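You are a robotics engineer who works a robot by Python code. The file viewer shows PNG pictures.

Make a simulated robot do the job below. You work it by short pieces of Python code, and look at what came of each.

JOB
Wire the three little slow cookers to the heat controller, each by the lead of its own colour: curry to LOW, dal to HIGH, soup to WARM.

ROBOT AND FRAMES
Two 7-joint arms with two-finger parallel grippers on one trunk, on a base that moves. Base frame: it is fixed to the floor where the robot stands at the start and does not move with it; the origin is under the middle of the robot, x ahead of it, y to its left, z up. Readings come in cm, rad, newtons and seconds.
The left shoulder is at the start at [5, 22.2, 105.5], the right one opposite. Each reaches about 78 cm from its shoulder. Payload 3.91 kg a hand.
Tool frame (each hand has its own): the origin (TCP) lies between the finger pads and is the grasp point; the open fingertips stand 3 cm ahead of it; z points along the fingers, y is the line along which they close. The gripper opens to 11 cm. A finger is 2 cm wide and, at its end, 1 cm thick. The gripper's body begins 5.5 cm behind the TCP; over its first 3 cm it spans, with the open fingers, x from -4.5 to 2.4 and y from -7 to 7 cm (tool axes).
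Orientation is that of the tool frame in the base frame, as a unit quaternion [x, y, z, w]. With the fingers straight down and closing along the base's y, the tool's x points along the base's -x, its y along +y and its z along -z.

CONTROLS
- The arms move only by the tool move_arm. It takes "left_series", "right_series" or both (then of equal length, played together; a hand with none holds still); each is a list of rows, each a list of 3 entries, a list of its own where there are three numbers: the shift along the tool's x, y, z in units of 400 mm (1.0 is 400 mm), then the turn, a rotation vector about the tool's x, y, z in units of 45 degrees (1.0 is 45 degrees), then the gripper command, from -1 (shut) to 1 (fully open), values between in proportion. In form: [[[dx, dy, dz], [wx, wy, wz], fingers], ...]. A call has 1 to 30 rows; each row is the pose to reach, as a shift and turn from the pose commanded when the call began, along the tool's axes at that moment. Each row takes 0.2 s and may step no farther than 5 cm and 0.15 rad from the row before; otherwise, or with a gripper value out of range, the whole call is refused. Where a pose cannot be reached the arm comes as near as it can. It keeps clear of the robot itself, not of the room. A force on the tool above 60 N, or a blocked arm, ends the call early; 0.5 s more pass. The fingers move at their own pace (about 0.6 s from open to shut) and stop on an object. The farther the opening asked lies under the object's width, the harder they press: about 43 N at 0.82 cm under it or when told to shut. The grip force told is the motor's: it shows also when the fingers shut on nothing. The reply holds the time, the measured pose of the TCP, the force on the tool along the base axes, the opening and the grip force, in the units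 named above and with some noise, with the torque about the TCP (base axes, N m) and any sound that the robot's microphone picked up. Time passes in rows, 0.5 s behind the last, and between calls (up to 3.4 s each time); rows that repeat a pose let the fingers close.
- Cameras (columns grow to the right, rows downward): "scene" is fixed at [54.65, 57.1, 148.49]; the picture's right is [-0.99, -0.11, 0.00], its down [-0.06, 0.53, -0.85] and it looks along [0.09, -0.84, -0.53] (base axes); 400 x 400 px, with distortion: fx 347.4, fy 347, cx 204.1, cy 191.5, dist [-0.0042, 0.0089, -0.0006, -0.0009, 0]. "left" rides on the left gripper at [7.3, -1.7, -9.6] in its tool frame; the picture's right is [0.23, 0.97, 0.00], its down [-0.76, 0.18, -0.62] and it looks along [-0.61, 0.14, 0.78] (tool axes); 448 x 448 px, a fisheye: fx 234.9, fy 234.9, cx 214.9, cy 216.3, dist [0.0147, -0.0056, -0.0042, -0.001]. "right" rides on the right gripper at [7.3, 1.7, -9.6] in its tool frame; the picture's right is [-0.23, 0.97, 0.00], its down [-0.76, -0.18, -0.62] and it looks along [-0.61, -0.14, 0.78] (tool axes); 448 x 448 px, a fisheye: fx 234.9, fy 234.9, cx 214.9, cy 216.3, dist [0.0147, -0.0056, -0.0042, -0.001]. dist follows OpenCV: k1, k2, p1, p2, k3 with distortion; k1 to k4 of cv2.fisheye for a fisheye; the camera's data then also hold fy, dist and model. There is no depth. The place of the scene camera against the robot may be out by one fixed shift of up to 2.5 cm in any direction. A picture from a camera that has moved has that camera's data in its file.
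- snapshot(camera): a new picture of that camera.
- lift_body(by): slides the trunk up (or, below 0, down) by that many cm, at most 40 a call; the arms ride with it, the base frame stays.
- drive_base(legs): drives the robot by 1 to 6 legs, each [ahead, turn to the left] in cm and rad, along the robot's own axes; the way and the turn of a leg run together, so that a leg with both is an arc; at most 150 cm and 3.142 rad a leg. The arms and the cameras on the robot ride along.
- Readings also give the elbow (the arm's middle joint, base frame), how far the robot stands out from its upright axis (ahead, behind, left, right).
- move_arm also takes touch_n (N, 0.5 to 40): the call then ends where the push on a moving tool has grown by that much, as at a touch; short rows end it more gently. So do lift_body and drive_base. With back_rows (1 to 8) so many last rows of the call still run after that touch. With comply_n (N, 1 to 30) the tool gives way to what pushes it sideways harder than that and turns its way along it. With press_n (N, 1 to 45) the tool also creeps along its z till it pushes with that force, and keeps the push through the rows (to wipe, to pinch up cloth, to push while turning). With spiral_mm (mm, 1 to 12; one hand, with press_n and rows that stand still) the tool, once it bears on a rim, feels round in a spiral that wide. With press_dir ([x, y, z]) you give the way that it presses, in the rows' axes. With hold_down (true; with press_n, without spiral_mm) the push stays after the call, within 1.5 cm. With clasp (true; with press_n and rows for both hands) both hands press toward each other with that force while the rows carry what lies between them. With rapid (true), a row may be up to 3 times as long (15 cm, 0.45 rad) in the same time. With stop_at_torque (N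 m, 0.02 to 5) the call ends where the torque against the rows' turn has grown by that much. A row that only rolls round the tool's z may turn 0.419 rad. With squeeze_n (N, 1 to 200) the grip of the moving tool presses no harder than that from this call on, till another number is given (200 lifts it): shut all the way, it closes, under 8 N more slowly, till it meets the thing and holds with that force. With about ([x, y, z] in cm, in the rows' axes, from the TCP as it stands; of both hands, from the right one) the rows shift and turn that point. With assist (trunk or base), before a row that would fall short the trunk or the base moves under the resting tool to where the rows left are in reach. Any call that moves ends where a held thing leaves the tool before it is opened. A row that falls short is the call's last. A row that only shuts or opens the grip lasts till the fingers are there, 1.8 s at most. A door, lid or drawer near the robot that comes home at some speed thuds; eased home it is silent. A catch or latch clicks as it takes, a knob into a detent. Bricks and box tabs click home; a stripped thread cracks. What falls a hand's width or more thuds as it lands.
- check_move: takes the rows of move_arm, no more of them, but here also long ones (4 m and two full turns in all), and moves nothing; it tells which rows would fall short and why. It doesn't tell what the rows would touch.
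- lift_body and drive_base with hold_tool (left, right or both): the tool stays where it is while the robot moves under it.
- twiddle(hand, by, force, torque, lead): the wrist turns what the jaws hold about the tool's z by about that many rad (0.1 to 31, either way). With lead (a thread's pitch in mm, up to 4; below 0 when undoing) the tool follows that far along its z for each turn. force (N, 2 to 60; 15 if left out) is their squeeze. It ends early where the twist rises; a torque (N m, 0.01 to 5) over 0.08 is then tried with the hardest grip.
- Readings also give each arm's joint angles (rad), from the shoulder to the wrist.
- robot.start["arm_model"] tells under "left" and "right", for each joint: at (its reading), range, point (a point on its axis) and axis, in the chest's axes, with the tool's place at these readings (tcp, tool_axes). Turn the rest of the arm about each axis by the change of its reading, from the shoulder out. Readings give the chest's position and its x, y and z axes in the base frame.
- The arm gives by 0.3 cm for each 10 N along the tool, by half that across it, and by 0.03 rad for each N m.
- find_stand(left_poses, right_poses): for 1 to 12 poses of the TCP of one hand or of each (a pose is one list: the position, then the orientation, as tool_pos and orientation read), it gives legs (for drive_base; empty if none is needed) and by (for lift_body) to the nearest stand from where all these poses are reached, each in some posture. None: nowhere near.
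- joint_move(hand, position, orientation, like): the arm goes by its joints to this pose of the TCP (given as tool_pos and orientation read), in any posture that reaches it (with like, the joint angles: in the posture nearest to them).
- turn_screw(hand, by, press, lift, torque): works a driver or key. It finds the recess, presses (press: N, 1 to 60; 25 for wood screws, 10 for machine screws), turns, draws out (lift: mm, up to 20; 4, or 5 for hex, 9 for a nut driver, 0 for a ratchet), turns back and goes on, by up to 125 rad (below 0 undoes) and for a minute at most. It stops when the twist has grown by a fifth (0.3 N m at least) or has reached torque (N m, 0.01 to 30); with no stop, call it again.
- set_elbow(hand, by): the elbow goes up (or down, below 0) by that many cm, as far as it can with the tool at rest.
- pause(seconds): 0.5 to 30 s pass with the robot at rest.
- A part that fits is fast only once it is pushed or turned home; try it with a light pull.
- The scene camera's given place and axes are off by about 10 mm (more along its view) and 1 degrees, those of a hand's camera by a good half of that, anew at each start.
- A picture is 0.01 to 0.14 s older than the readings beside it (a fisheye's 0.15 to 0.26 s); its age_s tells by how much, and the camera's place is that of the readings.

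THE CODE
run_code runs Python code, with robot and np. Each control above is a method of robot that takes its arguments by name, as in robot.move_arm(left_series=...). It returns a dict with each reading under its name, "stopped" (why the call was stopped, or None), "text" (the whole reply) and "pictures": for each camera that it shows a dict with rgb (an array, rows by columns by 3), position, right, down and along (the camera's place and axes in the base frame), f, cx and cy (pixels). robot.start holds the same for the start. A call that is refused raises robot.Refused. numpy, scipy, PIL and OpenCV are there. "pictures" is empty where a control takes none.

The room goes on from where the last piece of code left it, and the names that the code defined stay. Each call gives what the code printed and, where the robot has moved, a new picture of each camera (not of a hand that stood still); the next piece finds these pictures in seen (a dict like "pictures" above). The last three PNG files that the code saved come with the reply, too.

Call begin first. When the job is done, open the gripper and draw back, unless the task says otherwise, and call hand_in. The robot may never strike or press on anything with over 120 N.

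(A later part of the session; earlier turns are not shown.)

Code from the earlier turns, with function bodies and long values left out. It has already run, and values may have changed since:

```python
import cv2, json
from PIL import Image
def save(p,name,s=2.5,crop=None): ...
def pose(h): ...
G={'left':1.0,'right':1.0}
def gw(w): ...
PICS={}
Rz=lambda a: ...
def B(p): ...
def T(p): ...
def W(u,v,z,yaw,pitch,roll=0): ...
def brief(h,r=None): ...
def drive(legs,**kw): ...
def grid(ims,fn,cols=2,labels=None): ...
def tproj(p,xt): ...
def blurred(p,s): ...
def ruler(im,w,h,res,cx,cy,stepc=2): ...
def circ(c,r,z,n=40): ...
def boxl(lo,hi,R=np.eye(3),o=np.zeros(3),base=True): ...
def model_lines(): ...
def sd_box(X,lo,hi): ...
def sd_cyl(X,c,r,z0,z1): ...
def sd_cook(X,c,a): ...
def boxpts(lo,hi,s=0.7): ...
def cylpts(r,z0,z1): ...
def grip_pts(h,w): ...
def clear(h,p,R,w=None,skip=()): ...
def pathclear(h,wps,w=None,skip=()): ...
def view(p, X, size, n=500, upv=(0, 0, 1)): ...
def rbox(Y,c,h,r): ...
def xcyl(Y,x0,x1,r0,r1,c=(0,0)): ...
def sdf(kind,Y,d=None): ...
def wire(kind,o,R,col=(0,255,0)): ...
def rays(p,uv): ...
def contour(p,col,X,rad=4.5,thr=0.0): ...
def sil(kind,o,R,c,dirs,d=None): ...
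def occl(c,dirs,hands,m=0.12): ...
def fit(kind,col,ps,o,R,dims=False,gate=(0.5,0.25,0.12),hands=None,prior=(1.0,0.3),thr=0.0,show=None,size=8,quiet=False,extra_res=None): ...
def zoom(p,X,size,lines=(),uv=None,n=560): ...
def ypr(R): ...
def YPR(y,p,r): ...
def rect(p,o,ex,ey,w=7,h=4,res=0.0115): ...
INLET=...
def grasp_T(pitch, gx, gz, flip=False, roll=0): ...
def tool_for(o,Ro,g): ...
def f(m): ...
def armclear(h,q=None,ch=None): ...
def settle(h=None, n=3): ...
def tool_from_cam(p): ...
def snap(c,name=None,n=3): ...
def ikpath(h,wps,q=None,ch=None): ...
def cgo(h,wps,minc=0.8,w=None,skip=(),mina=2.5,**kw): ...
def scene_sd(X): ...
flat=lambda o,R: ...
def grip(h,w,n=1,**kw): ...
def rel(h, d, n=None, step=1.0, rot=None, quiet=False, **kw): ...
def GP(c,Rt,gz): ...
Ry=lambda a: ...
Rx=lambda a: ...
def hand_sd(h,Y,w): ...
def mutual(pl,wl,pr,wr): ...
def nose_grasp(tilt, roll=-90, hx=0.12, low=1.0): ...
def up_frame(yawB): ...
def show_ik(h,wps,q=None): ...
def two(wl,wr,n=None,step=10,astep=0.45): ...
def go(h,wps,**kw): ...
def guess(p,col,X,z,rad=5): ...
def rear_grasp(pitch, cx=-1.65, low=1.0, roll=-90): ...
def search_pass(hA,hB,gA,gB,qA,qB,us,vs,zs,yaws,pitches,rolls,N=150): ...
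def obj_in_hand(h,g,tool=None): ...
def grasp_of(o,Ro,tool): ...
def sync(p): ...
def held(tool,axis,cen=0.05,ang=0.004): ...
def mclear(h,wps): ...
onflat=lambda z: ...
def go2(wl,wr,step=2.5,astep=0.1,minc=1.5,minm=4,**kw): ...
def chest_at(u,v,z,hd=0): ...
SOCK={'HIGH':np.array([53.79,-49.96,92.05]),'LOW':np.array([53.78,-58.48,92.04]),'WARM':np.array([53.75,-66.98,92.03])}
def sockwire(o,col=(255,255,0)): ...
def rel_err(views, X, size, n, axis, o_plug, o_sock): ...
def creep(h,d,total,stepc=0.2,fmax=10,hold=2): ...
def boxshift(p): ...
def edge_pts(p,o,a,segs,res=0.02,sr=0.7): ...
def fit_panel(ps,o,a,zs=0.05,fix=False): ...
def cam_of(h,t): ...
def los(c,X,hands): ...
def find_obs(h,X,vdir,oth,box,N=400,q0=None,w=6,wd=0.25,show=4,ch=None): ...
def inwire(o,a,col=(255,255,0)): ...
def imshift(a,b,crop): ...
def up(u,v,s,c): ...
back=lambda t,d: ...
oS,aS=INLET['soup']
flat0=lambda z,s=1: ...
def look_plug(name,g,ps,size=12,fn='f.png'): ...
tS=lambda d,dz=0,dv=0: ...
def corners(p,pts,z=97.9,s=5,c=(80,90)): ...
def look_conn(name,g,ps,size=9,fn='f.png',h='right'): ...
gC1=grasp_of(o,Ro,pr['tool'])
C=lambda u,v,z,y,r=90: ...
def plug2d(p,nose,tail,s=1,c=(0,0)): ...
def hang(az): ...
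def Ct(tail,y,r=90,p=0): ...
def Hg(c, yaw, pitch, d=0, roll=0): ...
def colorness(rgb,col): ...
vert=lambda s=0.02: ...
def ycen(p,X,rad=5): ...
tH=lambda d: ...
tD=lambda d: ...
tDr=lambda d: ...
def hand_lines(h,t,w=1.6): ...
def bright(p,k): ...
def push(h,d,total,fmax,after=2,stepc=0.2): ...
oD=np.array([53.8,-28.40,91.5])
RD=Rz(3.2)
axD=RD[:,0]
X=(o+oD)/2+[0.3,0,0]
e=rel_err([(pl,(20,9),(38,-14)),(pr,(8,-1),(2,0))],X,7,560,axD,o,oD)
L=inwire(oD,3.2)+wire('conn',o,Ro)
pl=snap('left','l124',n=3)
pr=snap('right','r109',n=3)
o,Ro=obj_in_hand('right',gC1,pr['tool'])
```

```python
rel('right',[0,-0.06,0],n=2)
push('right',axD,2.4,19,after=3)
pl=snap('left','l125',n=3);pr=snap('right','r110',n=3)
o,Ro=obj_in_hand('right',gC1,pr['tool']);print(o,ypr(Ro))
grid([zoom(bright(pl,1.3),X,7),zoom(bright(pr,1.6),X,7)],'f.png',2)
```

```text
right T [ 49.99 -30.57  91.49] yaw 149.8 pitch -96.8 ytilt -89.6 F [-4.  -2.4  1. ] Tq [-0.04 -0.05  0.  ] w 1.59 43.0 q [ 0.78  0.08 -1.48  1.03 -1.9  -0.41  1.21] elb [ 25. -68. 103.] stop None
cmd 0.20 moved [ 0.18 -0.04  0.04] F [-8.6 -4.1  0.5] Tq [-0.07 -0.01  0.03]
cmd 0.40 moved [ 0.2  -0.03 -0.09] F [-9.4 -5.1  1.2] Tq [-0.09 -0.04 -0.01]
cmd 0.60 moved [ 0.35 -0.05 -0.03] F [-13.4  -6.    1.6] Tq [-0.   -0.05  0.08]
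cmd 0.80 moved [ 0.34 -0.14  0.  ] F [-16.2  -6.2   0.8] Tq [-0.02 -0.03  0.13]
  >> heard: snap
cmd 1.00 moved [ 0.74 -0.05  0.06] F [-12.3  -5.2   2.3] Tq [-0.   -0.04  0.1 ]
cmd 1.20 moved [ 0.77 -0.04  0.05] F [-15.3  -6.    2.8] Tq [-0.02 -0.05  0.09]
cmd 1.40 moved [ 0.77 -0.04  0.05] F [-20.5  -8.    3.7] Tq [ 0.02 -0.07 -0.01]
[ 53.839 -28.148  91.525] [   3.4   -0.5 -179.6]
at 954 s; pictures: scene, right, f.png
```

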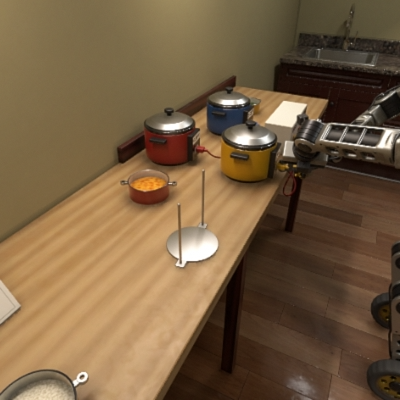

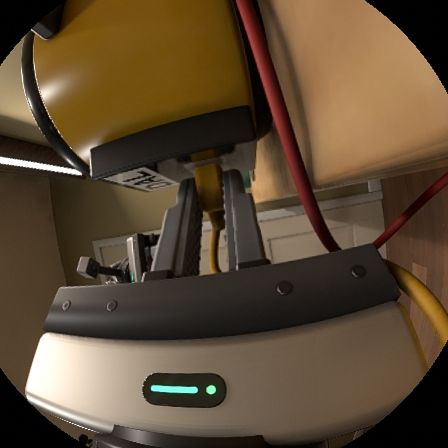

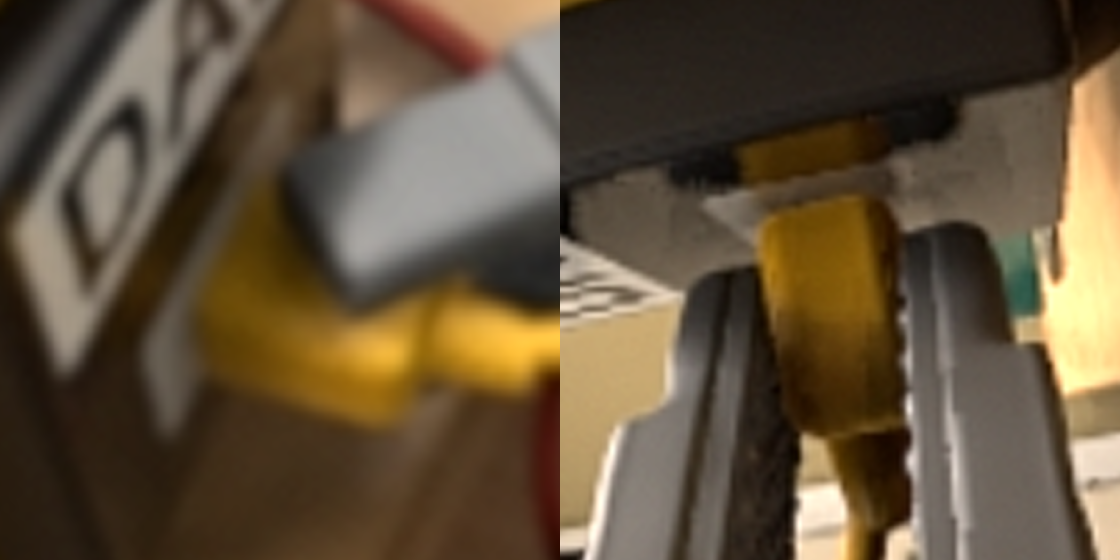

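```python
rel('right',[-0.7,-0.3,0.05],n=3)
grip('right',3.4,n=2);brief('right')
p,R=pose('right');p1=p-R[:,2]*3.3
cgo('right',[(p1,R),(p1+B([-3,-0.8,0.3]),R)],step=0.5,touch_n=4,minc=0.3)
pl=snap('left','l126',n=2)
p,R=pose('right')
cgo('right',[(p+B([-1.5,0,6]),R),(p+B([-2,-3,16]),R)],step=1.0,touch_n=4)
pl2=snap('left','l127',n=3)
save(pl,'a.png',2)
```

```text
right T [ 50.76 -30.61  91.58] yaw 171.8 pitch -118.5 ytilt -89.8 F [-2.1  3.1 -2.2] Tq [-0.07  0.06  0.11] w 1.59 42.8 q [ 0.8   0.08 -1.51  1.   -1.91 -0.42  1.26] elb [ 26. -68. 103.] stop None
right T [ 50.89 -30.64  91.93] yaw -143.2 pitch -163.5 ytilt -89.9 F [ 0.3 -0.1 -0.1] Tq [-0.03  0.04  0.01] w 3.37 0.1 q [ 0.8   0.08 -1.49  1.02 -1.9  -0.4   1.24] elb [ 25. -68. 104.] stop None
clear [(1.04, 'fing', 'dal'), (1.51, 'cam', 'table'), (1.65, 'fing', 'table')]
  >> stopped in row 14 (right hand): the force on the tool changed by as much as was asked; the commanded pose now lies on the row's line, as far along as the tool got
right T [ 46.73 -33.82  92.2 ] yaw 22.9 pitch 30.7 ytilt -89.5 F [1.7 0.6 2.2] Tq [-0.21 -0.07  0.26] w 3.37 0.0 q [ 0.66  0.25 -1.38  1.31 -1.8  -0.32  0.98] elb [ 22. -73. 101.] stop stopped in row 14 (right hand): the force on the tool changed by as much as was asked; the commanded pose now lies on the row's line, as far along as the tool got
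right T [ 44.46 -37.04 107.78] yaw -8.4 pitch 61.3 ytilt -89.8 F [-0.9 -0.2 -0.3] Tq [-0.01  0.04 -0.02] w 3.37 0.1 q [ 0.96  0.5  -1.45  1.91 -0.56 -0.48  0.  ] elb [ 26. -80. 109.] stop None
at 968 s; pictures: scene, right, a.png
```

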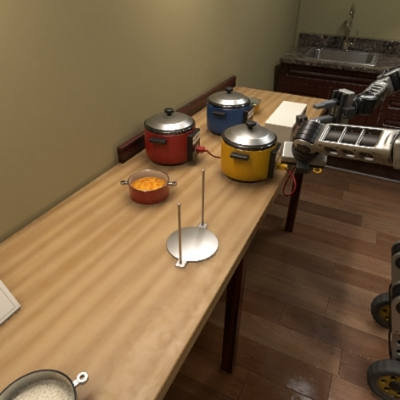

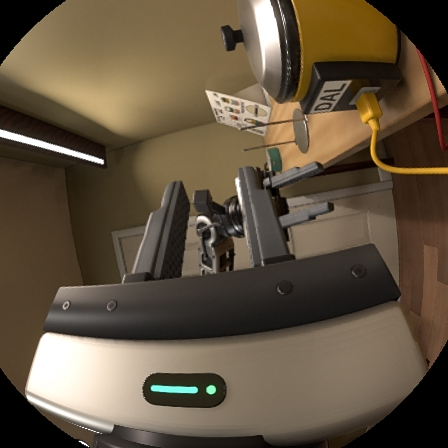

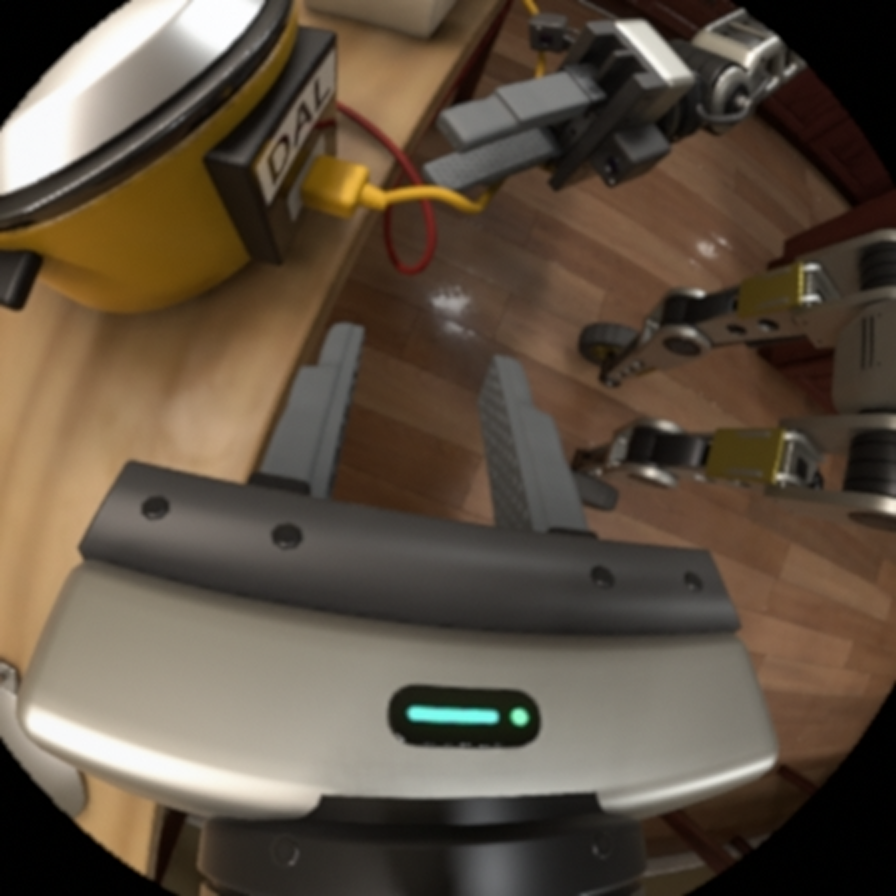

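```python
cgo('left',[W(42,-15,108,-70,48),W(40,-12,118,-30,45)],step=2)
wr=[W(43,-48,112,20,10,45),W(45,-58,112,0,35,0),W(51.5,-58.5,105,0,60)]
o=show_ik('right',wr);print(min(abs(x[0][5]) for x in o),pathclear('right',wr),mclear('right',wr))
cgo('right',wr,step=2,g=gw(9));G['right']=gw(9)
pr=snap('right','r111',n=5)
print(T(pr['position']))
grid([zoom(pr,np.array(SOCK[k])+[-1,0,0],9,n=500) for k in('HIGH','LOW','WARM')],'f.png',3)
```

```text
left T [ 39.95 -11.88 118.29] yaw -30.0 pitch 44.8 ytilt 0.2 F [-0.3  0.4  0.5] Tq [-0.01 -0.04  0.  ] w 4.14 0.0 q [ 1.42  1.61 -1.15  2.1  -1.39  1.   -0.05] elb [  3.   6. 125.] stop None
right err 0.00 min margin 0.16 arm (20.9, 'box') end [ 1.62  0.65 -1.72  1.8   1.07 -1.26 -1.85]
0.723906391813767 [(3.92, 'fing', 'box'), (10.48, 'fing', 'dal'), (11.59, 'cam', 'box')] (21.35, 'fing', 'fing')
right T [ 51.58 -58.55 104.95] yaw -0.0 pitch 60.1 ytilt -0.3 F [ 0.3 -0.1 -0.3] Tq [0.02 0.02 0.01] w 9.0 0.1 q [ 1.69  0.64 -1.81  1.8   1.11 -1.2  -1.83] elb [ 29. -84. 127.] stop None
[ 53.307 -60.627 117.277]
at 976 s; pictures: scene, right, left, f.png
```

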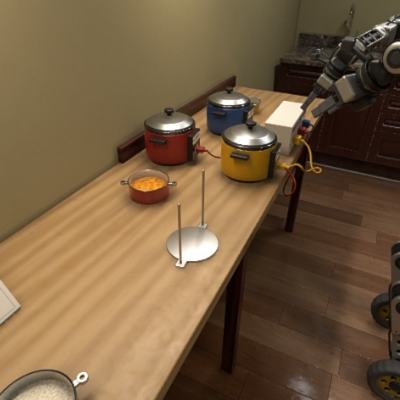

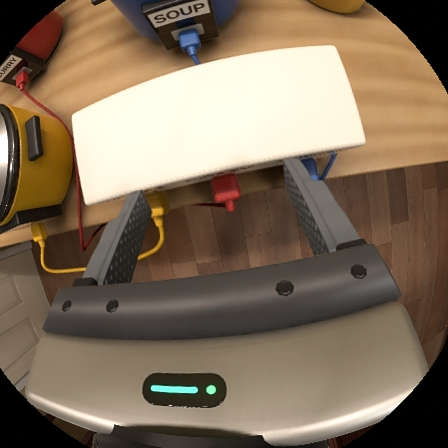

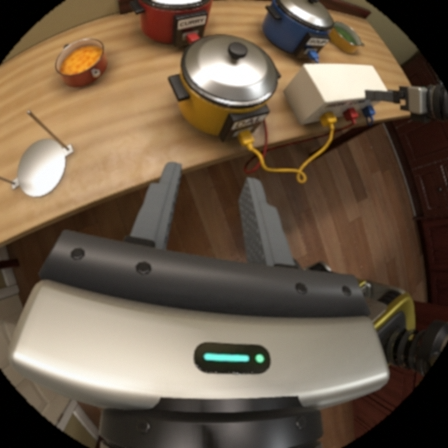

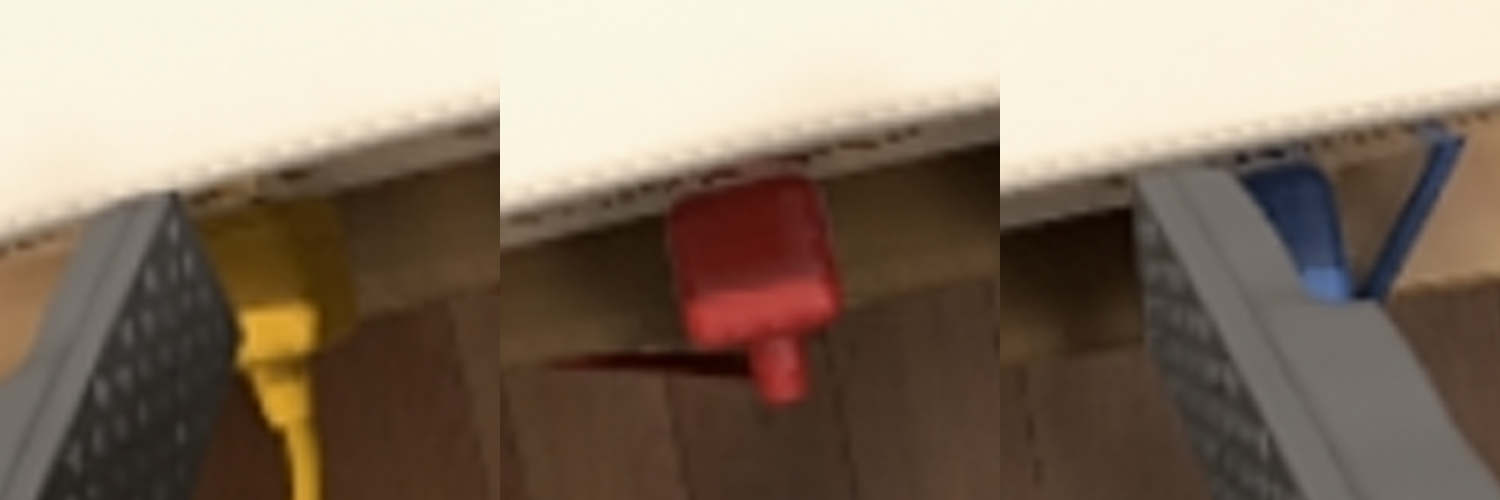

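```python
ims=[]
for nm,v,X_ in(('WARM',-66.5,[54.2,-67.15,92.05]),('HIGH',-49.5,[54.1,-50.1,92.05])):
    cgo('right',[W(51.8,v,104,0,60)],step=2)
    p=snap('right','rv'+nm,n=5);ims.append(zoom(bright(p,1.5),np.array(X_)+[-1,0,0],8,n=500))
cgo('right',[W(48,-42,110,10,60),W(49.3,-29,104,3,62)],step=2)
p=snap('right','rvDAL',n=5);ims.append(zoom(bright(p,1.5),oD+[-1,0,0],8,n=500))
p=PICS['rvWARM'];ims.append(zoom(p,oS+[-1,0,0],9,n=500))
p=PICS['rvHIGH'];ims.append(zoom(p,INLET['curry'][0]+[-1,0,0],12,n=500))
grid(ims+[np.zeros_like(ims[0])],'f.png',3)
```

```text
right T [ 51.69 -66.51 104.05] yaw -0.0 pitch 59.5 ytilt 0.1 F [-0.3 -0.9  0.3] Tq [ 0.02 -0.02  0.02] w 9.0 0.2 q [ 1.69  0.86 -1.86  1.85  1.1  -1.11 -1.98] elb [ 25. -89. 126.] stop None
right T [ 51.74 -49.61 103.98] yaw -0.1 pitch 60.4 ytilt 0.1 F [-0.2  0.5 -0.1] Tq [-0.   -0.02 -0.03] w 9.0 0.1 q [ 1.66  0.36 -1.79  1.63  1.12 -1.26 -1.72] elb [ 33. -76. 126.] stop None
right T [ 49.29 -28.85 104.05] yaw 3.3 pitch 61.7 ytilt -0.1 F [ 0.3 -0.1  0.2] Tq [ 0.   -0.01  0.04] w 9.0 0.1 q [ 1.58 -0.31 -1.73  0.99  1.18 -1.31 -1.78] elb [ 31. -56. 124.] stop None
at 982 s; pictures: scene, right, f.png
```

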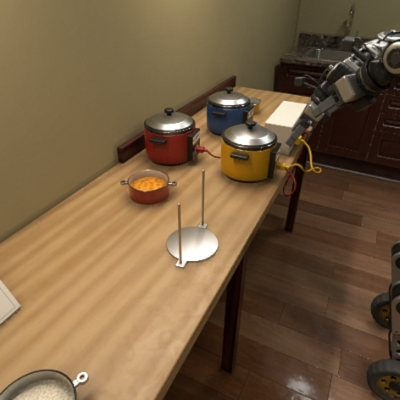

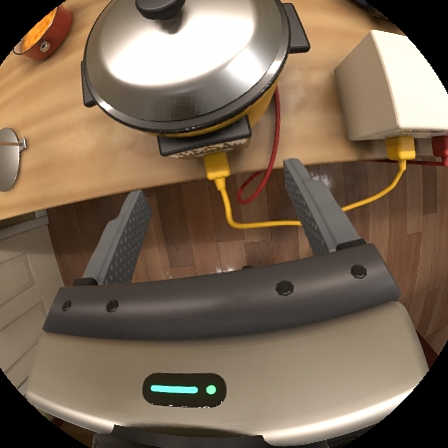

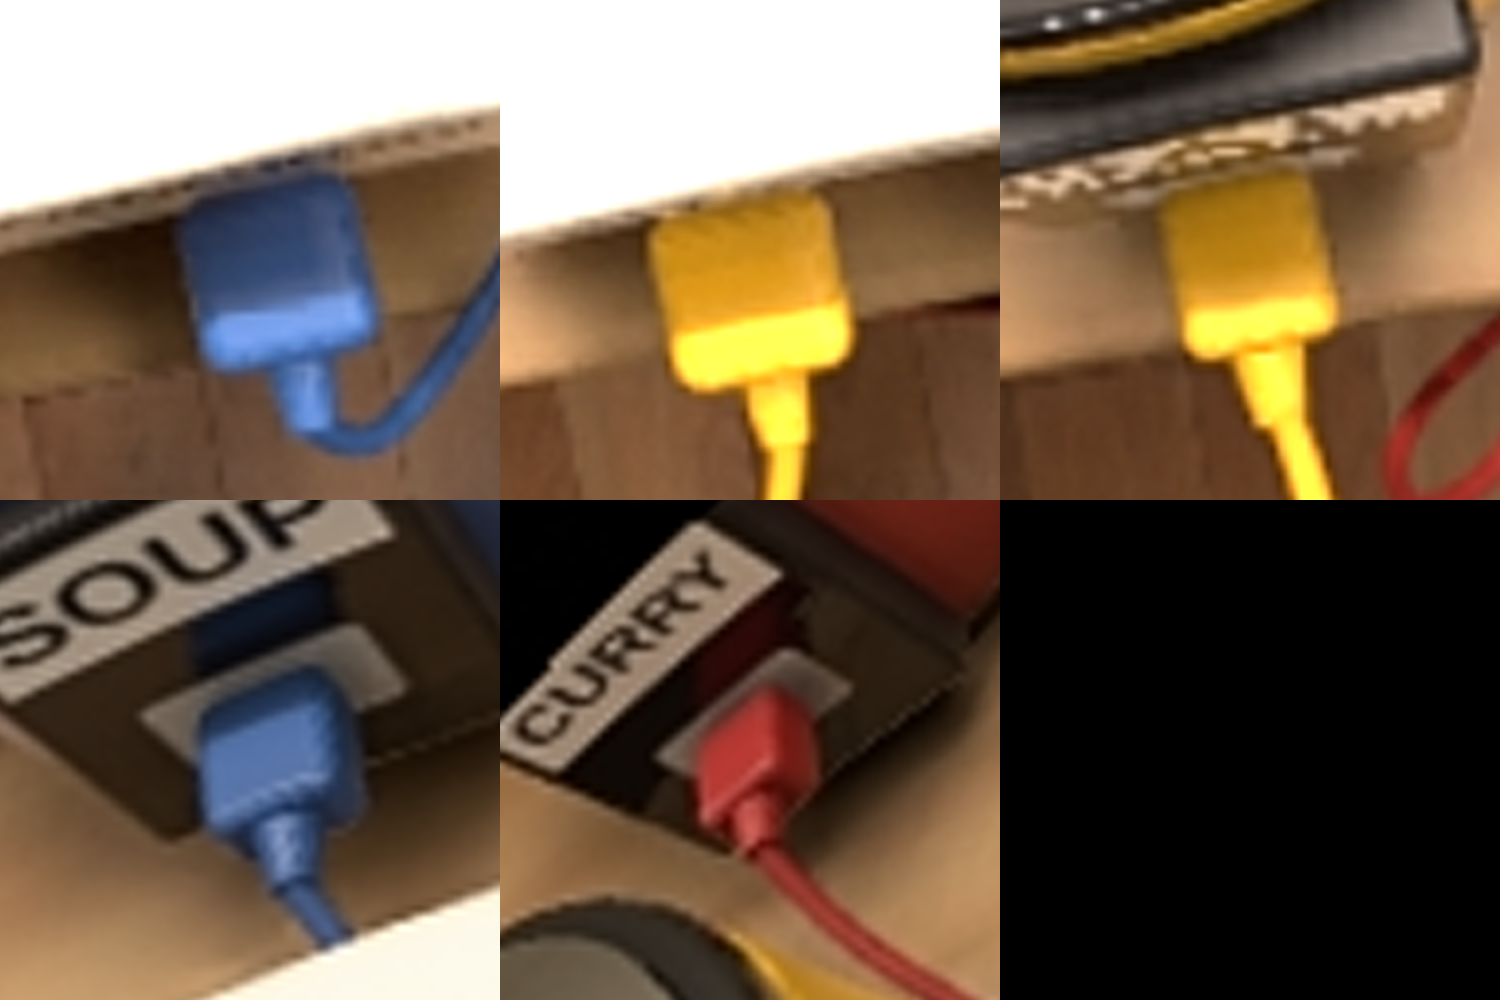

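```python
cgo('right',[W(45,-42,113,5,50),W(42,-60,116,10,35)],step=2,g=1.0);G['right']=1.0
grip('left',11,n=3)
drive([[-15,0]])
robot.pause(seconds=8)
settle(n=1);brief('left');brief('right')
pr=snap('right','rfin',n=4);ps=snap('scene','sfin')
save(pr,'a.png',4,(60,40,400,240));save(ps,'s.png',4,(100,60,340,280))
s0=robot.start['pictures']['scene'];Image.fromarray(cv2.resize(s0['rgb'][60:280,100:340],None,fx=4,fy=4,interpolation=cv2.INTER_CUBIC)).save('s0.png')
```

```text
right T [ 42.12 -59.94 116.03] yaw 10.1 pitch 35.0 ytilt -0.0 F [-1.1 -0.2 -1.1] Tq [-0.   -0.02  0.02] w 10.97 0.0 q [ 1.94  0.96 -1.84  2.44  0.76 -1.27 -1.61] elb [ 22. -91. 130.] stop None
stop None
robot u,v,hd [-16.8 -46.5] 1.4 chest [-16.8 -46.5 124.4] out [48.4, 29.3, 58.1, 51.8] [-48.5, -0.2]
left T [ 25.   -12.35 118.19] yaw -30.2 pitch 44.8 ytilt 0.2 F [ 0.2 -0.2  0.2] Tq [-0.02 -0.07  0.01] w 11.0 0.1 q [ 1.42  1.61 -1.15  2.1  -1.39  1.01 -0.05] elb [-12.   6. 125.] stop None
right T [ 27.06 -60.34 116.02] yaw 9.7 pitch 35.1 ytilt 0.0 F [0.  0.  0.3] Tq [-0.03  0.02  0.  ] w 10.97 0.1 q [ 1.94  0.95 -1.84  2.44  0.76 -1.27 -1.61] elb [  7. -91. 131.] stop None
at 998 s; pictures: scene, right, left, a.png, s.png, s0.png
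```

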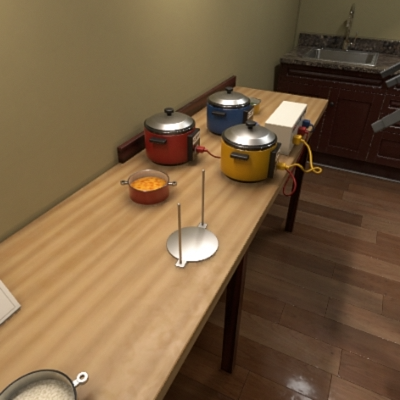

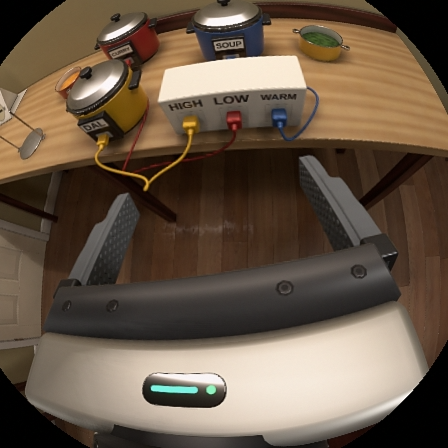

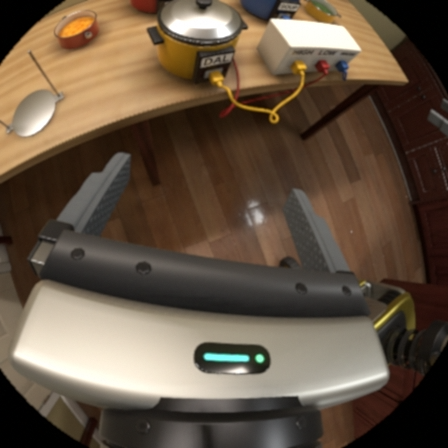

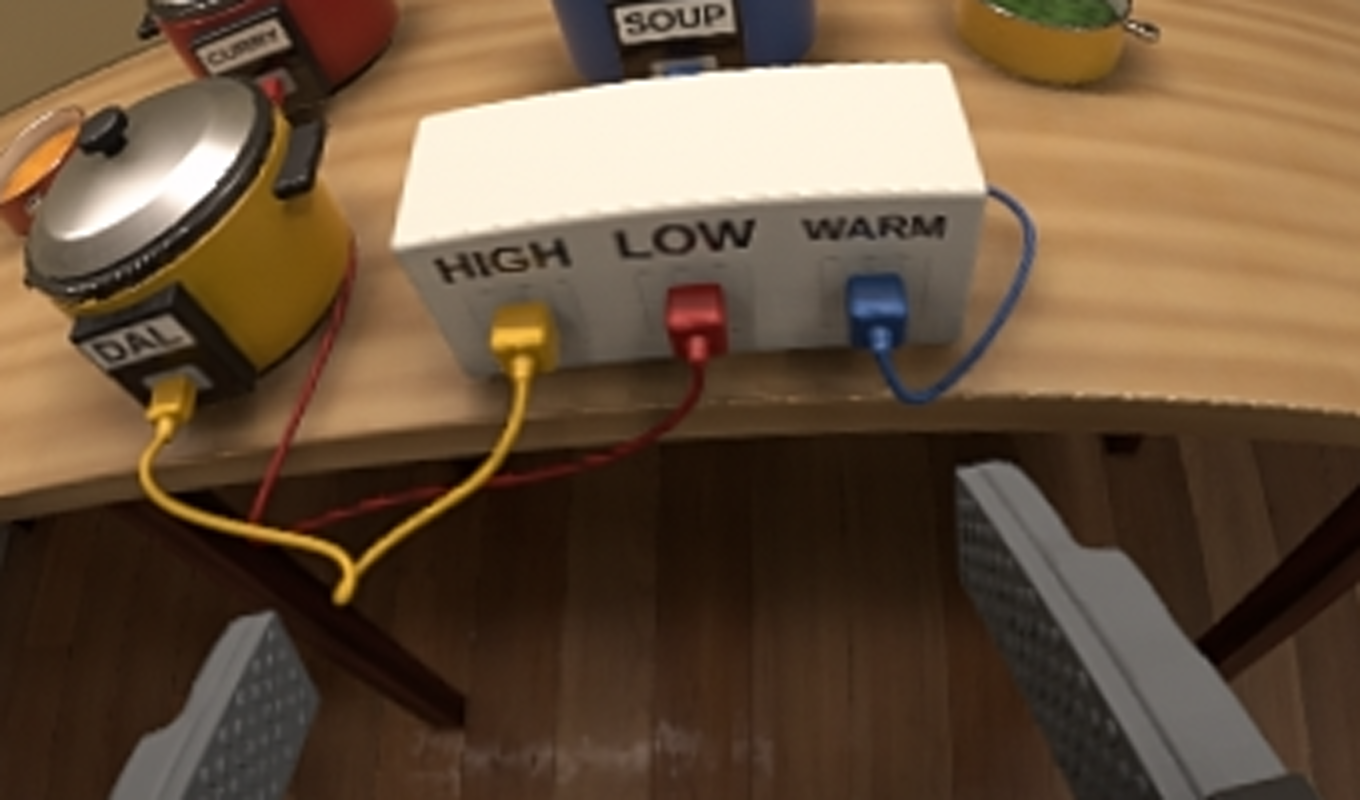

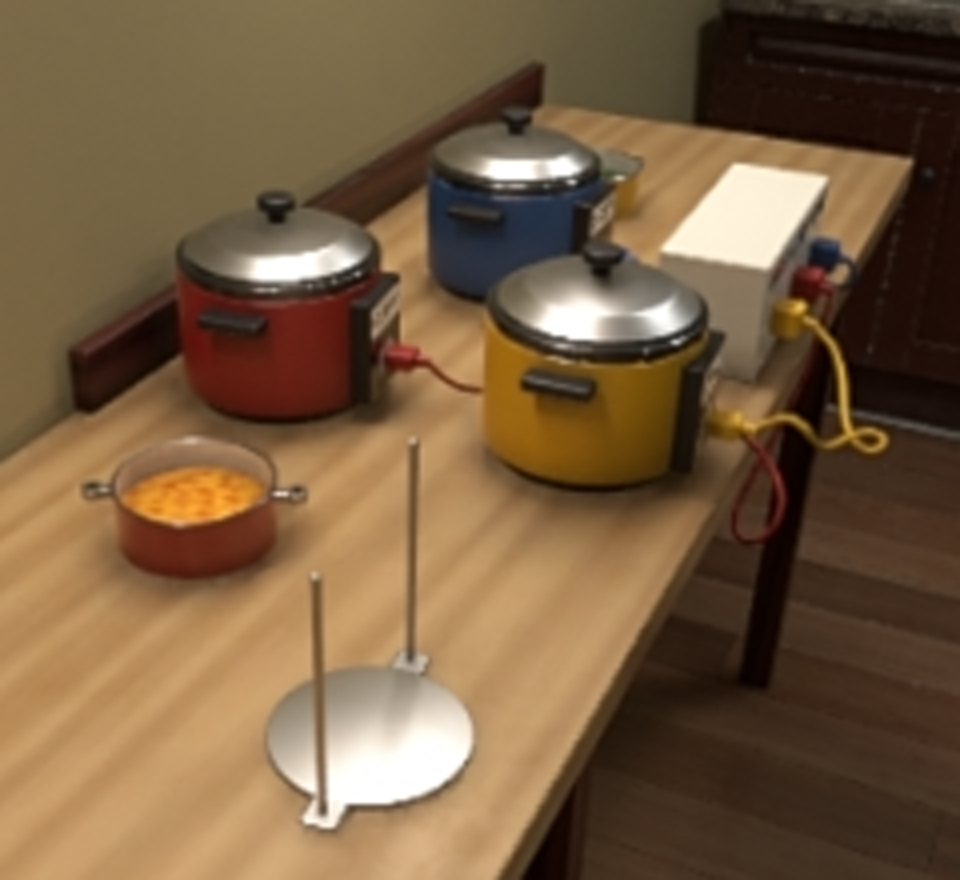

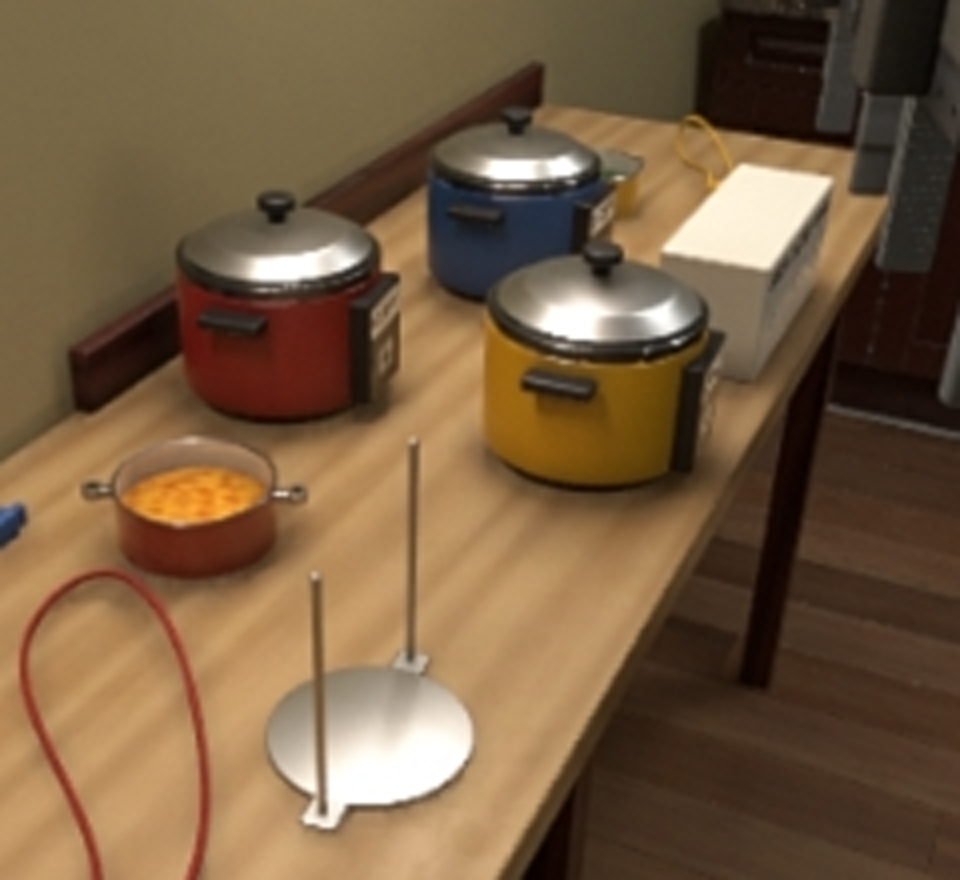

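Request:
hand_in()

```text
Handed in.
```

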